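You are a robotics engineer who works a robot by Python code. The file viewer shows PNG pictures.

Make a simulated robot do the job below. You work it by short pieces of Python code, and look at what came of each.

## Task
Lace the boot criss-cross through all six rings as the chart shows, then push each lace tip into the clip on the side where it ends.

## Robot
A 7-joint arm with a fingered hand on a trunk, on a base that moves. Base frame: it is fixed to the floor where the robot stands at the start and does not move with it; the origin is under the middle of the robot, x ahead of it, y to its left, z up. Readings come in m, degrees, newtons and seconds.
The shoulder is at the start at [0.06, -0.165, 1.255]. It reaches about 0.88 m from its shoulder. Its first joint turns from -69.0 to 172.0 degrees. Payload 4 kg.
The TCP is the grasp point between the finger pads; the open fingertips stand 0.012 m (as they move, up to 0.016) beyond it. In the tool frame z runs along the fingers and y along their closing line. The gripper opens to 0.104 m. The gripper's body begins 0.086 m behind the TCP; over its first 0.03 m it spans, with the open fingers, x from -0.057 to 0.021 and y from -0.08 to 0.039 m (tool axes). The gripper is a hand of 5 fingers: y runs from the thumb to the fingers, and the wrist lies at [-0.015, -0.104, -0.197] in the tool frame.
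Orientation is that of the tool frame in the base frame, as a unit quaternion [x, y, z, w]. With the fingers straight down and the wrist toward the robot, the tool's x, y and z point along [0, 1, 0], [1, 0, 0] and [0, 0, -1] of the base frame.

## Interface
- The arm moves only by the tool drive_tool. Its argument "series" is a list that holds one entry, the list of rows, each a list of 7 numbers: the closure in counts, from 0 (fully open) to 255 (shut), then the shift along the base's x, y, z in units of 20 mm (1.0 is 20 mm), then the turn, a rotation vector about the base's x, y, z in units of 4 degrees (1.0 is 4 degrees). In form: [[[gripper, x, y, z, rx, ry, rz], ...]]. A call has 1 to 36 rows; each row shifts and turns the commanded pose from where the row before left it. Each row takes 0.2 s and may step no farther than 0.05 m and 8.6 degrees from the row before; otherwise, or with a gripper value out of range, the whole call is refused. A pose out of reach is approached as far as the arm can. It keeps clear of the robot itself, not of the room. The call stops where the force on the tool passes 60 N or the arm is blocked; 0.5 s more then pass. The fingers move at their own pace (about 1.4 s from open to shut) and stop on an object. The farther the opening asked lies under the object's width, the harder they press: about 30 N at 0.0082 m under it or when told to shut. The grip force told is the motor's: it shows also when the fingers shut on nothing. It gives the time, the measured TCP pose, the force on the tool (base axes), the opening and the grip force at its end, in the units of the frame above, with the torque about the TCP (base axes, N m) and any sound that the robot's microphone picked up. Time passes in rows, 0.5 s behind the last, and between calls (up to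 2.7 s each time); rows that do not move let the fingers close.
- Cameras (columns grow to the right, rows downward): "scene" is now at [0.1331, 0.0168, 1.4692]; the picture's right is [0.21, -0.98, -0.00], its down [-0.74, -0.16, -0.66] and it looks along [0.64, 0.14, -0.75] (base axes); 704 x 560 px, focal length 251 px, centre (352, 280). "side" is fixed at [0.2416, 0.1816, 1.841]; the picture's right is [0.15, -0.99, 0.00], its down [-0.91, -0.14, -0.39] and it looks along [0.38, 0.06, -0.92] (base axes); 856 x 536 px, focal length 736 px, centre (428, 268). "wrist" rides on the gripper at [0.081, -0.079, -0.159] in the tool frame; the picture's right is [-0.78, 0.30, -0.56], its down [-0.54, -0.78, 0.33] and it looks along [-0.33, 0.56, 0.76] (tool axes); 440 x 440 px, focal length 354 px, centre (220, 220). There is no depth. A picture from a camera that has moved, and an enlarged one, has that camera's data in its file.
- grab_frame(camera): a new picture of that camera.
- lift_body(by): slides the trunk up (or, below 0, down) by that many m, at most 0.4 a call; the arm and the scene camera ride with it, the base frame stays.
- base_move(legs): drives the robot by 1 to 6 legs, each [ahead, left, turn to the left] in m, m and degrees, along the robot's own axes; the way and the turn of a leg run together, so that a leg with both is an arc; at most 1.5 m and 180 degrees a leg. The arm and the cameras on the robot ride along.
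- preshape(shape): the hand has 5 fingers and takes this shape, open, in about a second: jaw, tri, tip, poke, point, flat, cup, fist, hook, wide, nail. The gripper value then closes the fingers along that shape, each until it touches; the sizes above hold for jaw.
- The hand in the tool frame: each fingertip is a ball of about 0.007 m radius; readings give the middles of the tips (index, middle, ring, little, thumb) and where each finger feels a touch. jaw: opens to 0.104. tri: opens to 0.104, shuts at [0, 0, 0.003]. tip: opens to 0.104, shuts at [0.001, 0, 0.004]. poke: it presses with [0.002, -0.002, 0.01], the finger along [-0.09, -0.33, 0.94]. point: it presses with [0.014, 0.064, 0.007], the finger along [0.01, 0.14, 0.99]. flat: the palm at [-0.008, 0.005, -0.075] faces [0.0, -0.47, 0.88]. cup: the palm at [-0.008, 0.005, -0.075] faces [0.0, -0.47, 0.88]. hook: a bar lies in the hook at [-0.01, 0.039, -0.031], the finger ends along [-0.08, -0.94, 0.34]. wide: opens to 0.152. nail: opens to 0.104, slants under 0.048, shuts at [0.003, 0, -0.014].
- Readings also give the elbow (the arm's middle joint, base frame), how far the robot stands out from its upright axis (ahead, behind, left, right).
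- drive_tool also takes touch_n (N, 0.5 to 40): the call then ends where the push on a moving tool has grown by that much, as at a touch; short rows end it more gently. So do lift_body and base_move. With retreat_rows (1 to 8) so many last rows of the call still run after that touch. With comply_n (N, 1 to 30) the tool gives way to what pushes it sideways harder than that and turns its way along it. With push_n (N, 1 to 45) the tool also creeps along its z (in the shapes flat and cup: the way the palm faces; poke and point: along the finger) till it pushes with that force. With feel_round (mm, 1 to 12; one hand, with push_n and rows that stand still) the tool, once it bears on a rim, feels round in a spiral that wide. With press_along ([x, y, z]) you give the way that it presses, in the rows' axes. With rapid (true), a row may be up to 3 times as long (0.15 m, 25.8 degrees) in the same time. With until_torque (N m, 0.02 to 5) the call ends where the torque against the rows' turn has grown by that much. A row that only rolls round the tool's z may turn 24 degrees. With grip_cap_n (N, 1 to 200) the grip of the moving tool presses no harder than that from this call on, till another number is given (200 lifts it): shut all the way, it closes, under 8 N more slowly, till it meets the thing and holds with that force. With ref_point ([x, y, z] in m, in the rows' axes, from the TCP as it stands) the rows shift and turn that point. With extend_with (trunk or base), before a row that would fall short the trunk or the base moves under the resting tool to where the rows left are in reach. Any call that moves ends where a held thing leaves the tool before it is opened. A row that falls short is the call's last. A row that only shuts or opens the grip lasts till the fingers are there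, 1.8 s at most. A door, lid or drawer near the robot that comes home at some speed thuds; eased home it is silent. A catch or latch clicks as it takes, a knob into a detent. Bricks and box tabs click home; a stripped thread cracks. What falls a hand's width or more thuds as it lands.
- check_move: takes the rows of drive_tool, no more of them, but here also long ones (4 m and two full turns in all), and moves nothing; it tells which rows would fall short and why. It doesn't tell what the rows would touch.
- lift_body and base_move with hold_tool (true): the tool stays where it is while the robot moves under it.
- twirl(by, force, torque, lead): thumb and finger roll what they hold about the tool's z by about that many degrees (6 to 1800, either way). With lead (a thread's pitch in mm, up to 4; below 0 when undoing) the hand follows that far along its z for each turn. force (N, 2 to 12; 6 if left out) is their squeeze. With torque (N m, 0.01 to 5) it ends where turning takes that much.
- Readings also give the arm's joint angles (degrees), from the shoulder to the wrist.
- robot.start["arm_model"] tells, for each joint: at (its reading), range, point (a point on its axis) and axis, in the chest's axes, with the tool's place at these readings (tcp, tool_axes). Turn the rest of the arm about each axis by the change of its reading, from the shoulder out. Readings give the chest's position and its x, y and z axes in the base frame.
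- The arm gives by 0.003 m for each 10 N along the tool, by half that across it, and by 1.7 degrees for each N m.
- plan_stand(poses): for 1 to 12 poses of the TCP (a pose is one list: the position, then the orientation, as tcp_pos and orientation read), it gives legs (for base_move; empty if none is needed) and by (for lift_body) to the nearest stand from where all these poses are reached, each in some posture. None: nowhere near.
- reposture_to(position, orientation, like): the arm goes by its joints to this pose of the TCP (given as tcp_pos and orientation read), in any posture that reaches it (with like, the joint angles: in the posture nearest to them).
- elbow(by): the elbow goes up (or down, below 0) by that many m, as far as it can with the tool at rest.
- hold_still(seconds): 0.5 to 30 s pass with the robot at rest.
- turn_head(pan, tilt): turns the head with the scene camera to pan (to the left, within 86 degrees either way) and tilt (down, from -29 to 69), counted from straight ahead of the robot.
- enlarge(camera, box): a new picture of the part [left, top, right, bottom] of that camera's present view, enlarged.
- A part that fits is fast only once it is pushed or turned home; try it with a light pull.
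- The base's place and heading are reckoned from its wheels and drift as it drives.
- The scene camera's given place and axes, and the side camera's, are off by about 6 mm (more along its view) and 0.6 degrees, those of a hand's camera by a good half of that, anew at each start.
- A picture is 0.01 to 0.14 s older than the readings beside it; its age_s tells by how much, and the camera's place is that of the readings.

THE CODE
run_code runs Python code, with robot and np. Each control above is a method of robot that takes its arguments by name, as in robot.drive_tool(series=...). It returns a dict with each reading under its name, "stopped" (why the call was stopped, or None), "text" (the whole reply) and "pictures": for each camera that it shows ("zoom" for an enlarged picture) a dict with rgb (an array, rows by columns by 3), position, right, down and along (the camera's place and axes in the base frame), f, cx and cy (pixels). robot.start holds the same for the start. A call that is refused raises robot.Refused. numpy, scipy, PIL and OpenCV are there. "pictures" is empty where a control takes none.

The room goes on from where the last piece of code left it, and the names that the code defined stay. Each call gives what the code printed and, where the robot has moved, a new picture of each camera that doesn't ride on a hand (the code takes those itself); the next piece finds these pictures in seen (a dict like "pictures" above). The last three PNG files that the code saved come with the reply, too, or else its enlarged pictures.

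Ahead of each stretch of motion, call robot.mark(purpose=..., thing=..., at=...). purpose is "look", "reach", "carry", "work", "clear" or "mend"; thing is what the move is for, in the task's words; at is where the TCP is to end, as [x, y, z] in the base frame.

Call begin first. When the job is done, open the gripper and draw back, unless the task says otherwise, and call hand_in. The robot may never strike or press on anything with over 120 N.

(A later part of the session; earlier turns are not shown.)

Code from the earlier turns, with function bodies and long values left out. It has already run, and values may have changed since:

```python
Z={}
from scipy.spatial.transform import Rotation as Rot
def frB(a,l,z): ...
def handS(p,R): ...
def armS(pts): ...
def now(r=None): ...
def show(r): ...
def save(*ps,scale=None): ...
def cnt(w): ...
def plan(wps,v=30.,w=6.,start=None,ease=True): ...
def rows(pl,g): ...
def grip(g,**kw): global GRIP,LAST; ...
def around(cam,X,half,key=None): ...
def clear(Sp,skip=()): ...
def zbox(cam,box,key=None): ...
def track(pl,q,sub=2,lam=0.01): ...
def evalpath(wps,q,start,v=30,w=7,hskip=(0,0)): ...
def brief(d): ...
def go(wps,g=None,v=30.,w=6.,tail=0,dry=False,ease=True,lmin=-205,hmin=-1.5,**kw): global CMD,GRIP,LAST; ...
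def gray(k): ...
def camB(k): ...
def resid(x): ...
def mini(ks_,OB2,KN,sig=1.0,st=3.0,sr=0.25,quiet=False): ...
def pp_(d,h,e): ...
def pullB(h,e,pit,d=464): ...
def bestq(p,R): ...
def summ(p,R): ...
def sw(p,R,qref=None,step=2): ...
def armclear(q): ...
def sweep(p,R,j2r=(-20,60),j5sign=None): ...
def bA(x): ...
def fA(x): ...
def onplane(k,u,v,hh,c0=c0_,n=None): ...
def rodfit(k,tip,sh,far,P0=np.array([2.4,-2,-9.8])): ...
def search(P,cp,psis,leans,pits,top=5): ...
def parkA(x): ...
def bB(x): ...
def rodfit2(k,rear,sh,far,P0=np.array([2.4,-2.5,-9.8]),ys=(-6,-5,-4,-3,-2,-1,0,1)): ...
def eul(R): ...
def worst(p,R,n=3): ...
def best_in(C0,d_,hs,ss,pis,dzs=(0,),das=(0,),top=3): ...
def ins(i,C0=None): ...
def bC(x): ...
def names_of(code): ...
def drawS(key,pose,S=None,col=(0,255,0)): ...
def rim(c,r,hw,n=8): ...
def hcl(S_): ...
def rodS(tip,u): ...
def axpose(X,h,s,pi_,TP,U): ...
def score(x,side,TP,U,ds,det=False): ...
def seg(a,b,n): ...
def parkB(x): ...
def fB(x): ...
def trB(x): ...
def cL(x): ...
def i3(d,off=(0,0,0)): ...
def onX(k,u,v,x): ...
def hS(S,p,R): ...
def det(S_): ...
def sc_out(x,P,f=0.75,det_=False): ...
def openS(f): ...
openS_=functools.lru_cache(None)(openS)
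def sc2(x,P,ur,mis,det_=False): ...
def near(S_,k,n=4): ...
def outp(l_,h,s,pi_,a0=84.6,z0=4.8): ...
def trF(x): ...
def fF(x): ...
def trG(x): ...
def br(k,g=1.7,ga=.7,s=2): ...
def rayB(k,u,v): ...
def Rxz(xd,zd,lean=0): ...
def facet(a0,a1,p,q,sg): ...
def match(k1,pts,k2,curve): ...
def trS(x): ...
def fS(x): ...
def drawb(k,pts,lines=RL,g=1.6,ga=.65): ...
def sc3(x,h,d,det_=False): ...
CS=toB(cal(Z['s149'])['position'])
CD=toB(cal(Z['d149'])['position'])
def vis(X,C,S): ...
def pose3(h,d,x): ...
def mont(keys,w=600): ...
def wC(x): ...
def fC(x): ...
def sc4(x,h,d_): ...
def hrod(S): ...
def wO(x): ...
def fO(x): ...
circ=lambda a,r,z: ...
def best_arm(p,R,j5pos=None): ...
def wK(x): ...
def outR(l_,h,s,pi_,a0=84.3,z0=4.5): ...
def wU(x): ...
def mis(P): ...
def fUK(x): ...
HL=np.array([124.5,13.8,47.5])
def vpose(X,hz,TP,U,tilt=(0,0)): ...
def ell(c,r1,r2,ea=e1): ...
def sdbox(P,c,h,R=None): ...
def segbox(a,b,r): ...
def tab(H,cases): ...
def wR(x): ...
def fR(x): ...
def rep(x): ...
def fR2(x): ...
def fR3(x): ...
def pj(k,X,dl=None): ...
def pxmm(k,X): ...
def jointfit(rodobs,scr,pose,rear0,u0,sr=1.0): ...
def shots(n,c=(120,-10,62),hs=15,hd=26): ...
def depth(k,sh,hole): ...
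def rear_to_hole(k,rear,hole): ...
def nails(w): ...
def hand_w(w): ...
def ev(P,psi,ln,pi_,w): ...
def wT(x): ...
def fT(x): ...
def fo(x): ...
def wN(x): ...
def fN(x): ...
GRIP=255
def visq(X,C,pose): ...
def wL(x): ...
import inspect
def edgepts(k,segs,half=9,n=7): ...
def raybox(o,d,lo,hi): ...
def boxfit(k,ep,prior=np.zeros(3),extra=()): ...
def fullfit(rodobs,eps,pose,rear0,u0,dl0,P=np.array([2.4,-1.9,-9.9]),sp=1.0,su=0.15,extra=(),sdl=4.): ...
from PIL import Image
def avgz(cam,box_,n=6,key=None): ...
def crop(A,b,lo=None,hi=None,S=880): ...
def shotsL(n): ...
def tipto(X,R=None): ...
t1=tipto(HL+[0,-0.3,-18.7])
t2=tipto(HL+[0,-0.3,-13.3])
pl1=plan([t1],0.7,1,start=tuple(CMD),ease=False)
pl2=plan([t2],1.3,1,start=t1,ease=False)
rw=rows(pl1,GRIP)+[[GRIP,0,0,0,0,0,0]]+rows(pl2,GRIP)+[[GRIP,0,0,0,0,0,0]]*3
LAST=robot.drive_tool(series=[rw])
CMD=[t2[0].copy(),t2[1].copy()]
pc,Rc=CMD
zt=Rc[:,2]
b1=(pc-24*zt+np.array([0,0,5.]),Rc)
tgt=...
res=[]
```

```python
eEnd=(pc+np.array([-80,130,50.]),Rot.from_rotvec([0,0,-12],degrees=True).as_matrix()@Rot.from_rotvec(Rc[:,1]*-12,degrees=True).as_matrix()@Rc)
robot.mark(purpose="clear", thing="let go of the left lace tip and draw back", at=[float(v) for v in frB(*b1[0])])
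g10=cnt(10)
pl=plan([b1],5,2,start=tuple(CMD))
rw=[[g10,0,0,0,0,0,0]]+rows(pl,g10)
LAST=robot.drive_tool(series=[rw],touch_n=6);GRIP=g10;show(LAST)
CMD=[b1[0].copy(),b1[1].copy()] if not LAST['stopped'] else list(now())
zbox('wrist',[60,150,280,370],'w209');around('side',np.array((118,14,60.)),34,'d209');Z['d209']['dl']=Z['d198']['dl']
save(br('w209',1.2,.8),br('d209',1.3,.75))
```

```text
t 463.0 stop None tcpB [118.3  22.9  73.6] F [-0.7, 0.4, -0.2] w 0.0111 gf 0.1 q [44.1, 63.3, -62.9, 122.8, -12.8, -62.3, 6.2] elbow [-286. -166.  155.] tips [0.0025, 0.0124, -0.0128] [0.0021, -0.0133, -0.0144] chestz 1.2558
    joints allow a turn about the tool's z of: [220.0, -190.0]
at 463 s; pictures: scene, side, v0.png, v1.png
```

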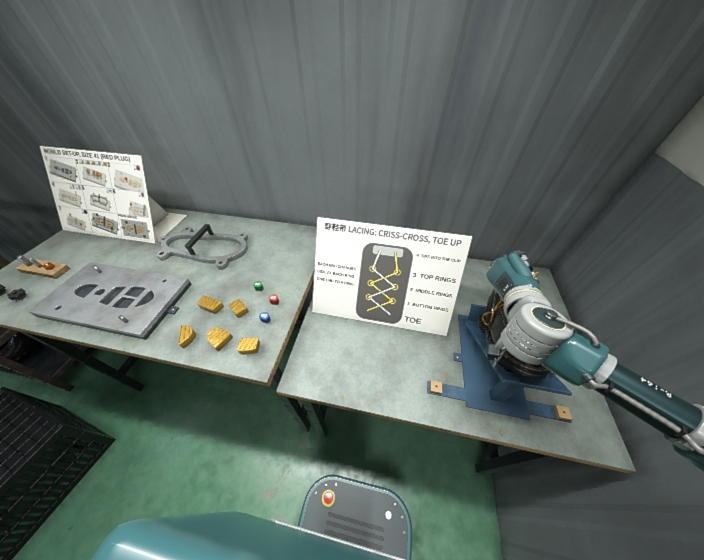

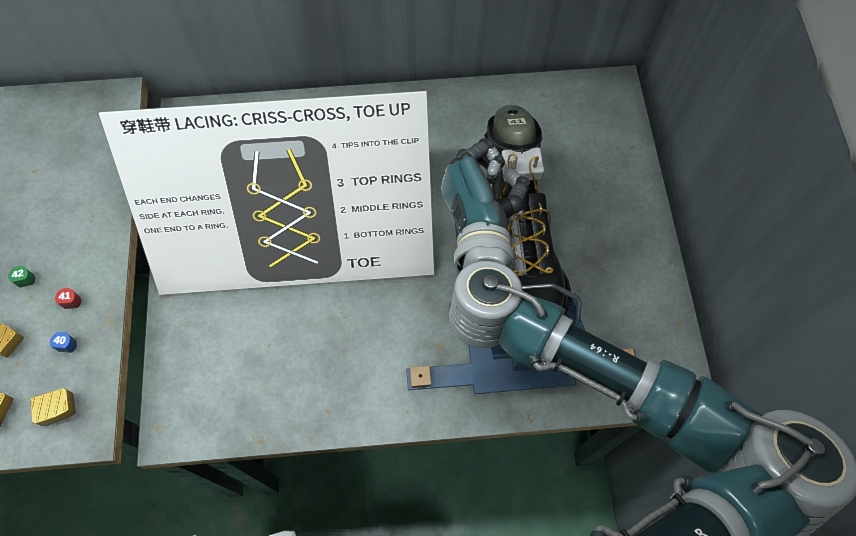

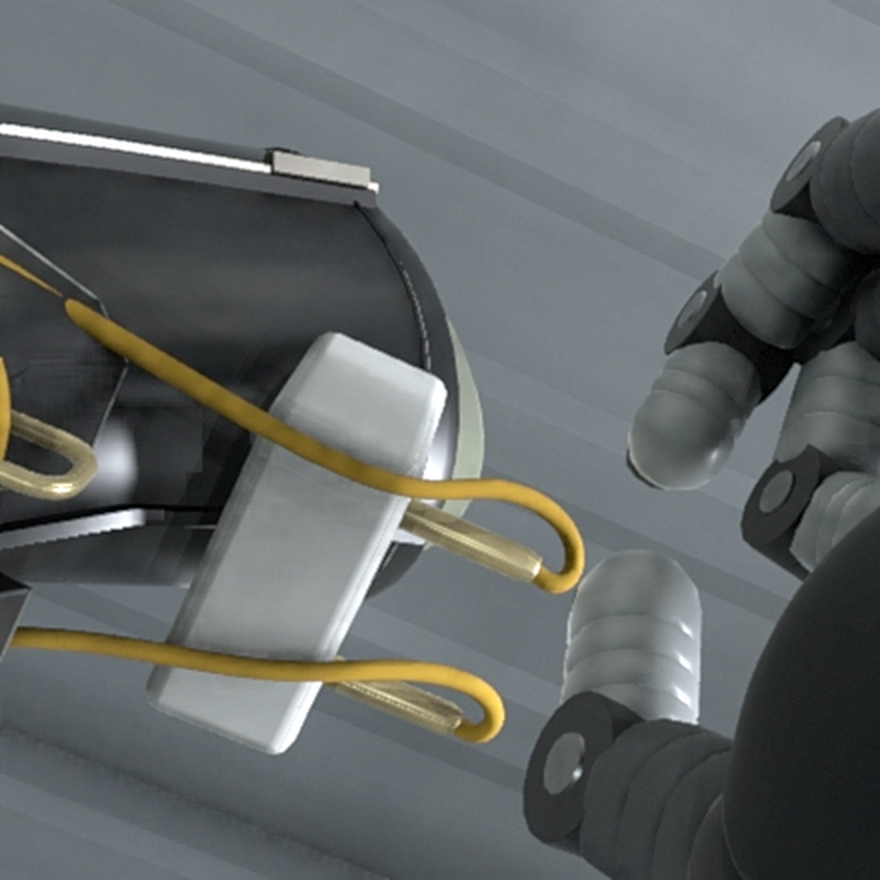

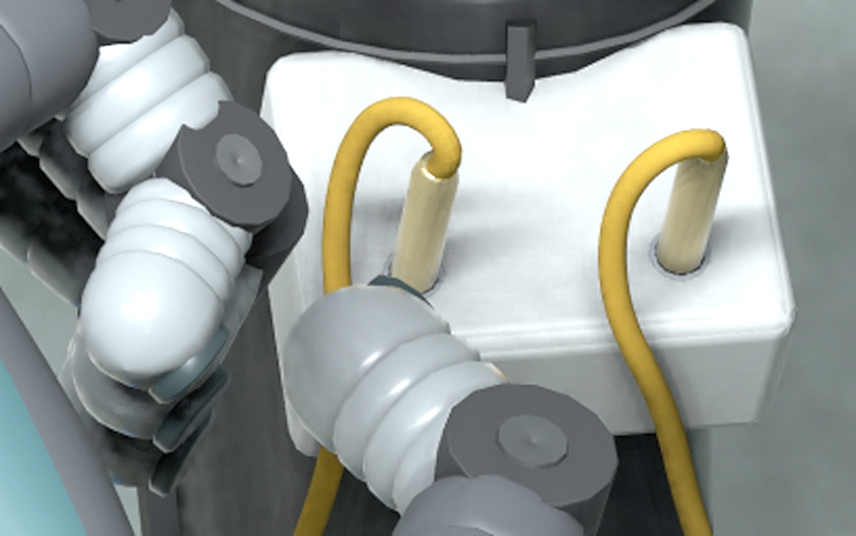

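```python
robot.mark(purpose="clear", thing="draw the open hand back from the laced boot", at=[float(v) for v in frB(*eEnd[0])])
m=(b1[0]+(eEnd[0]-b1[0])*0.3+np.array([-4,0,6]),CMD[1])
r=go([m,eEnd],g=[g10,g10,g10*0.75,g10*0.4,0,0],v=20,w=4,tail=2,hmin=3)
around('side',np.array((75,0,20.)),95,'d210');around('side',np.array((118,0,50.)),34,'d211');around('scene',np.array((75,0,10.)),45,'s210')
save(br('d210',1.5,.72),br('d211',1.2,.8),br('s210',1.5,.72))
```

```text
rows 11 hand ((31.6, 'tipR'), 0, 9) elbow l min -164 joint margin 12 err 0.3 arm (78.8, 'toe') end [  47.   38.  -72.  129.  -34. -103.   -9. -202.  -63.   84.]
t 465.3 stop None tcpB [ 53.4 135.6 109.8] F [0.4, -0.6, -0.8] w 0.099 gf 0.0 q [46.2, 37.6, -72.8, 128.3, -35.0, -102.1, -8.8] elbow [-205.  -59.   83.] tips [0.0002, 0.0589, 0.0024] [0.0003, -0.0577, 0.0016] chestz 1.2535
    mean force: [-0.05, 0.05, -0.47]
    joints allow a turn about the tool's z of: [160.0, -40.0]
read-cmd [-0.46 -1.71 -4.77] [-0.44  0.1   0.14]
at 465 s; pictures: scene, side, v0.png, v1.png, v2.png
```

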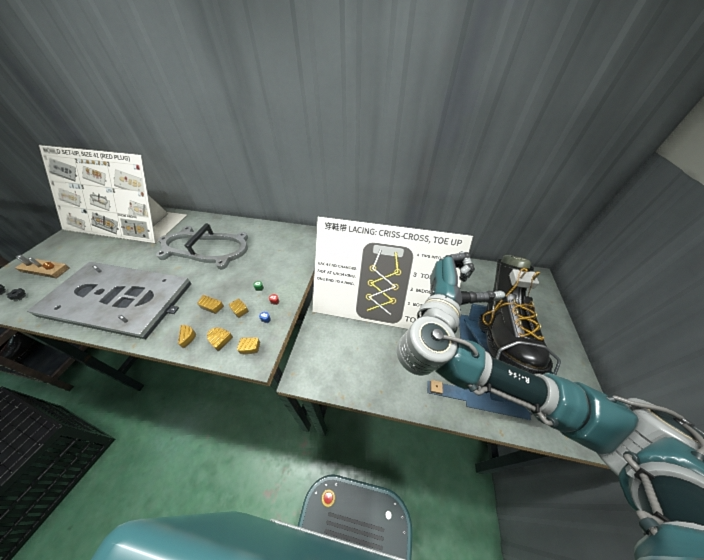

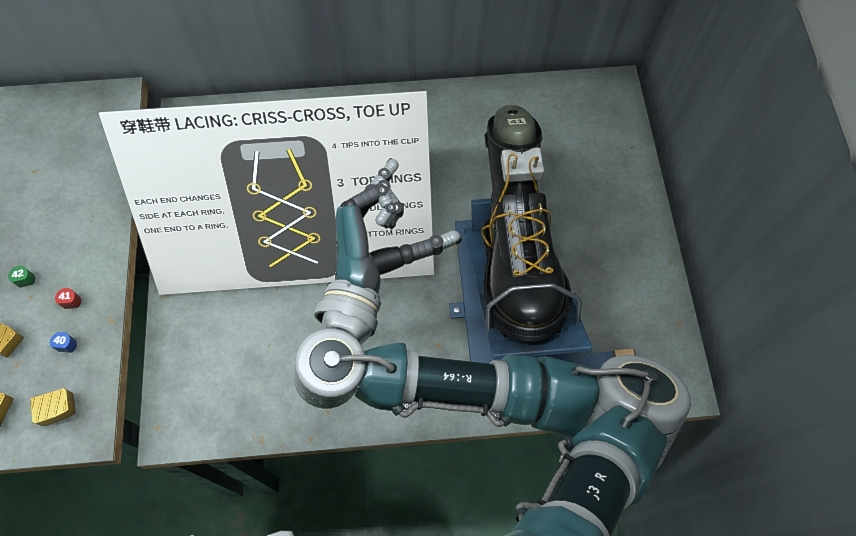

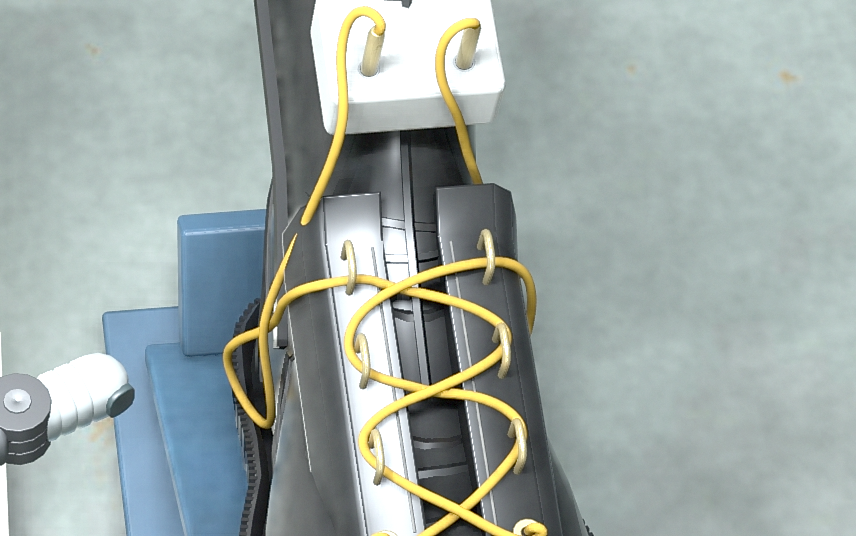

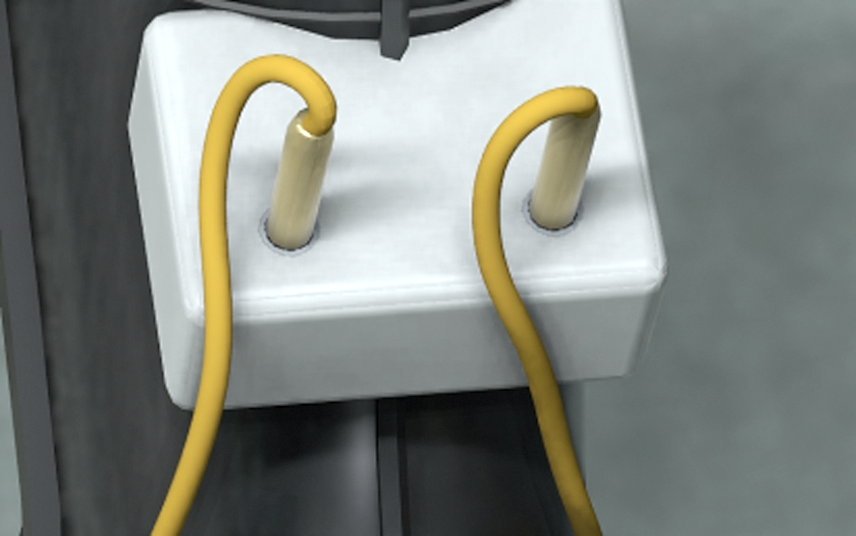

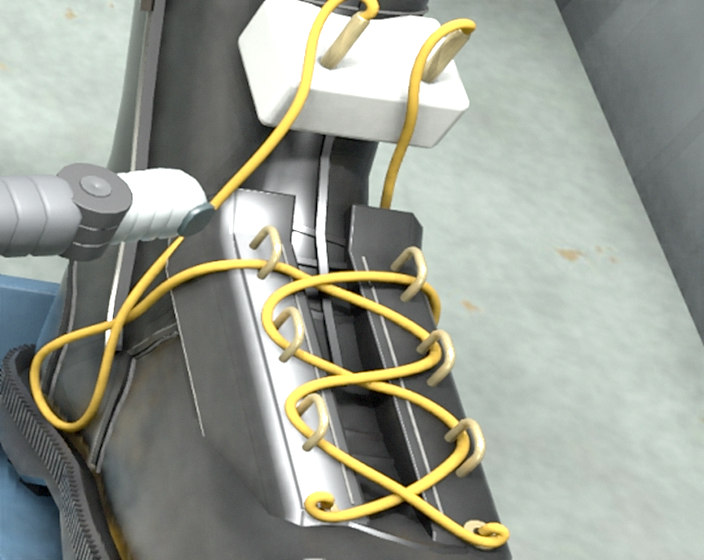

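```python
around('side',np.array((50,0,5.)),58,'d212');around('scene',np.array((50,0,5.)),26,'s212')
a=robot.start['pictures']['side']['rgb'].astype(float);b=robot.grab_frame(camera='side')['pictures']['side']['rgb'].astype(float)
both=Image.fromarray(np.vstack([a,b]).astype(np.uint8))
save(br('d212',1.4,.75),br('s212',1.4,.75),both)
```

```text
at 465 s; pictures: v0.png, v1.png, v2.png
```

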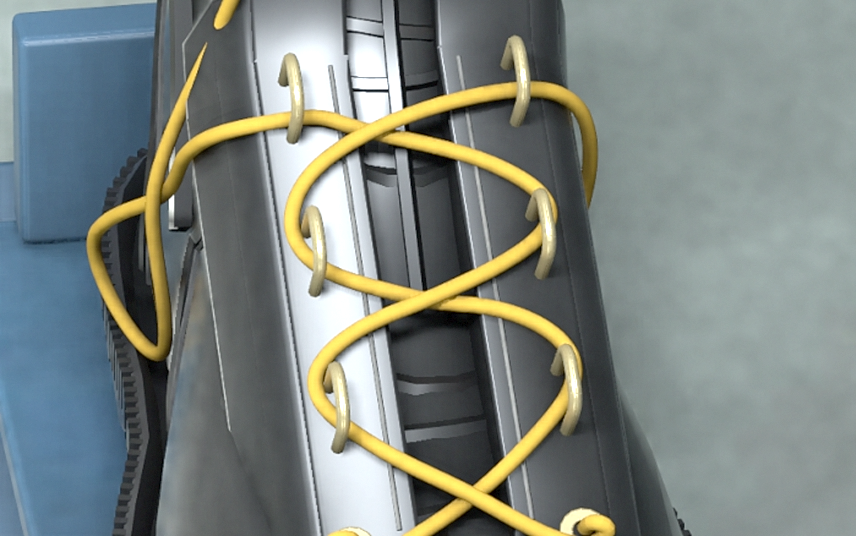

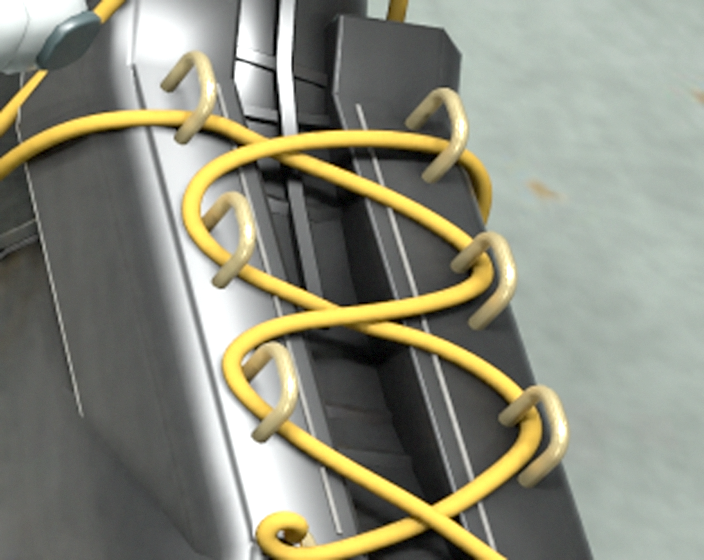

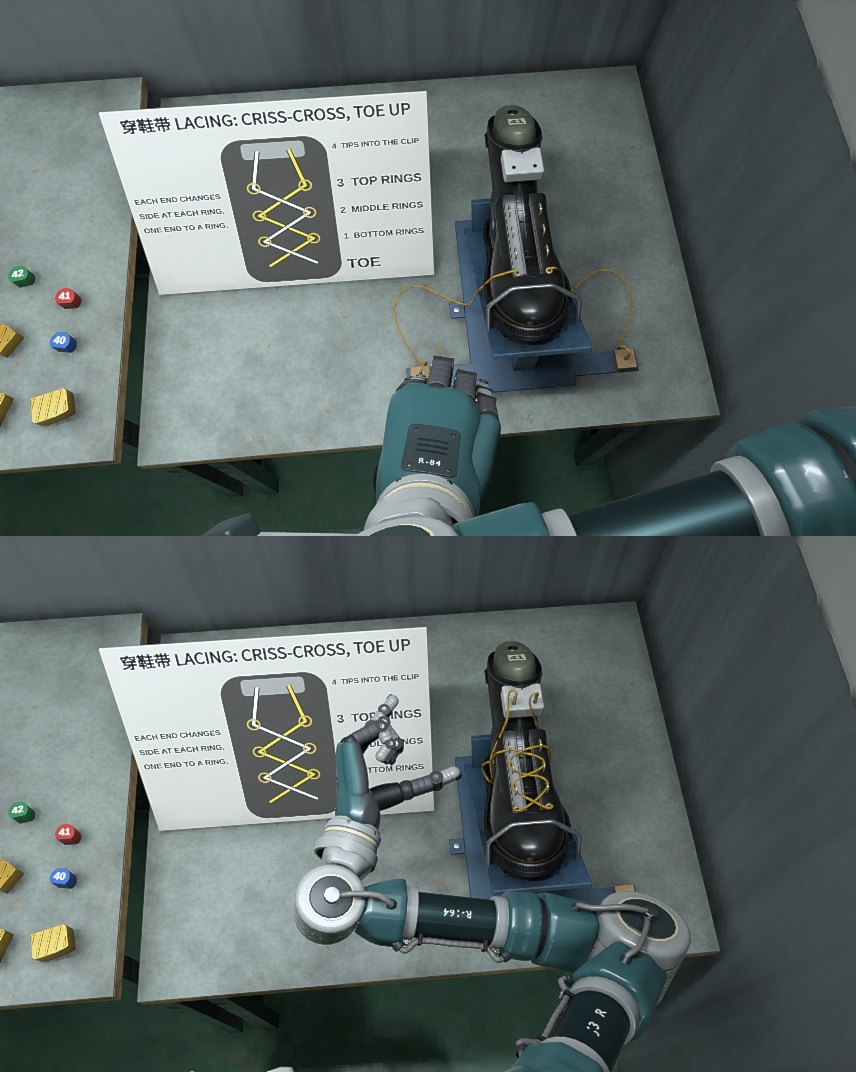

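Request:
hand_in()

```text
Handed in.
```

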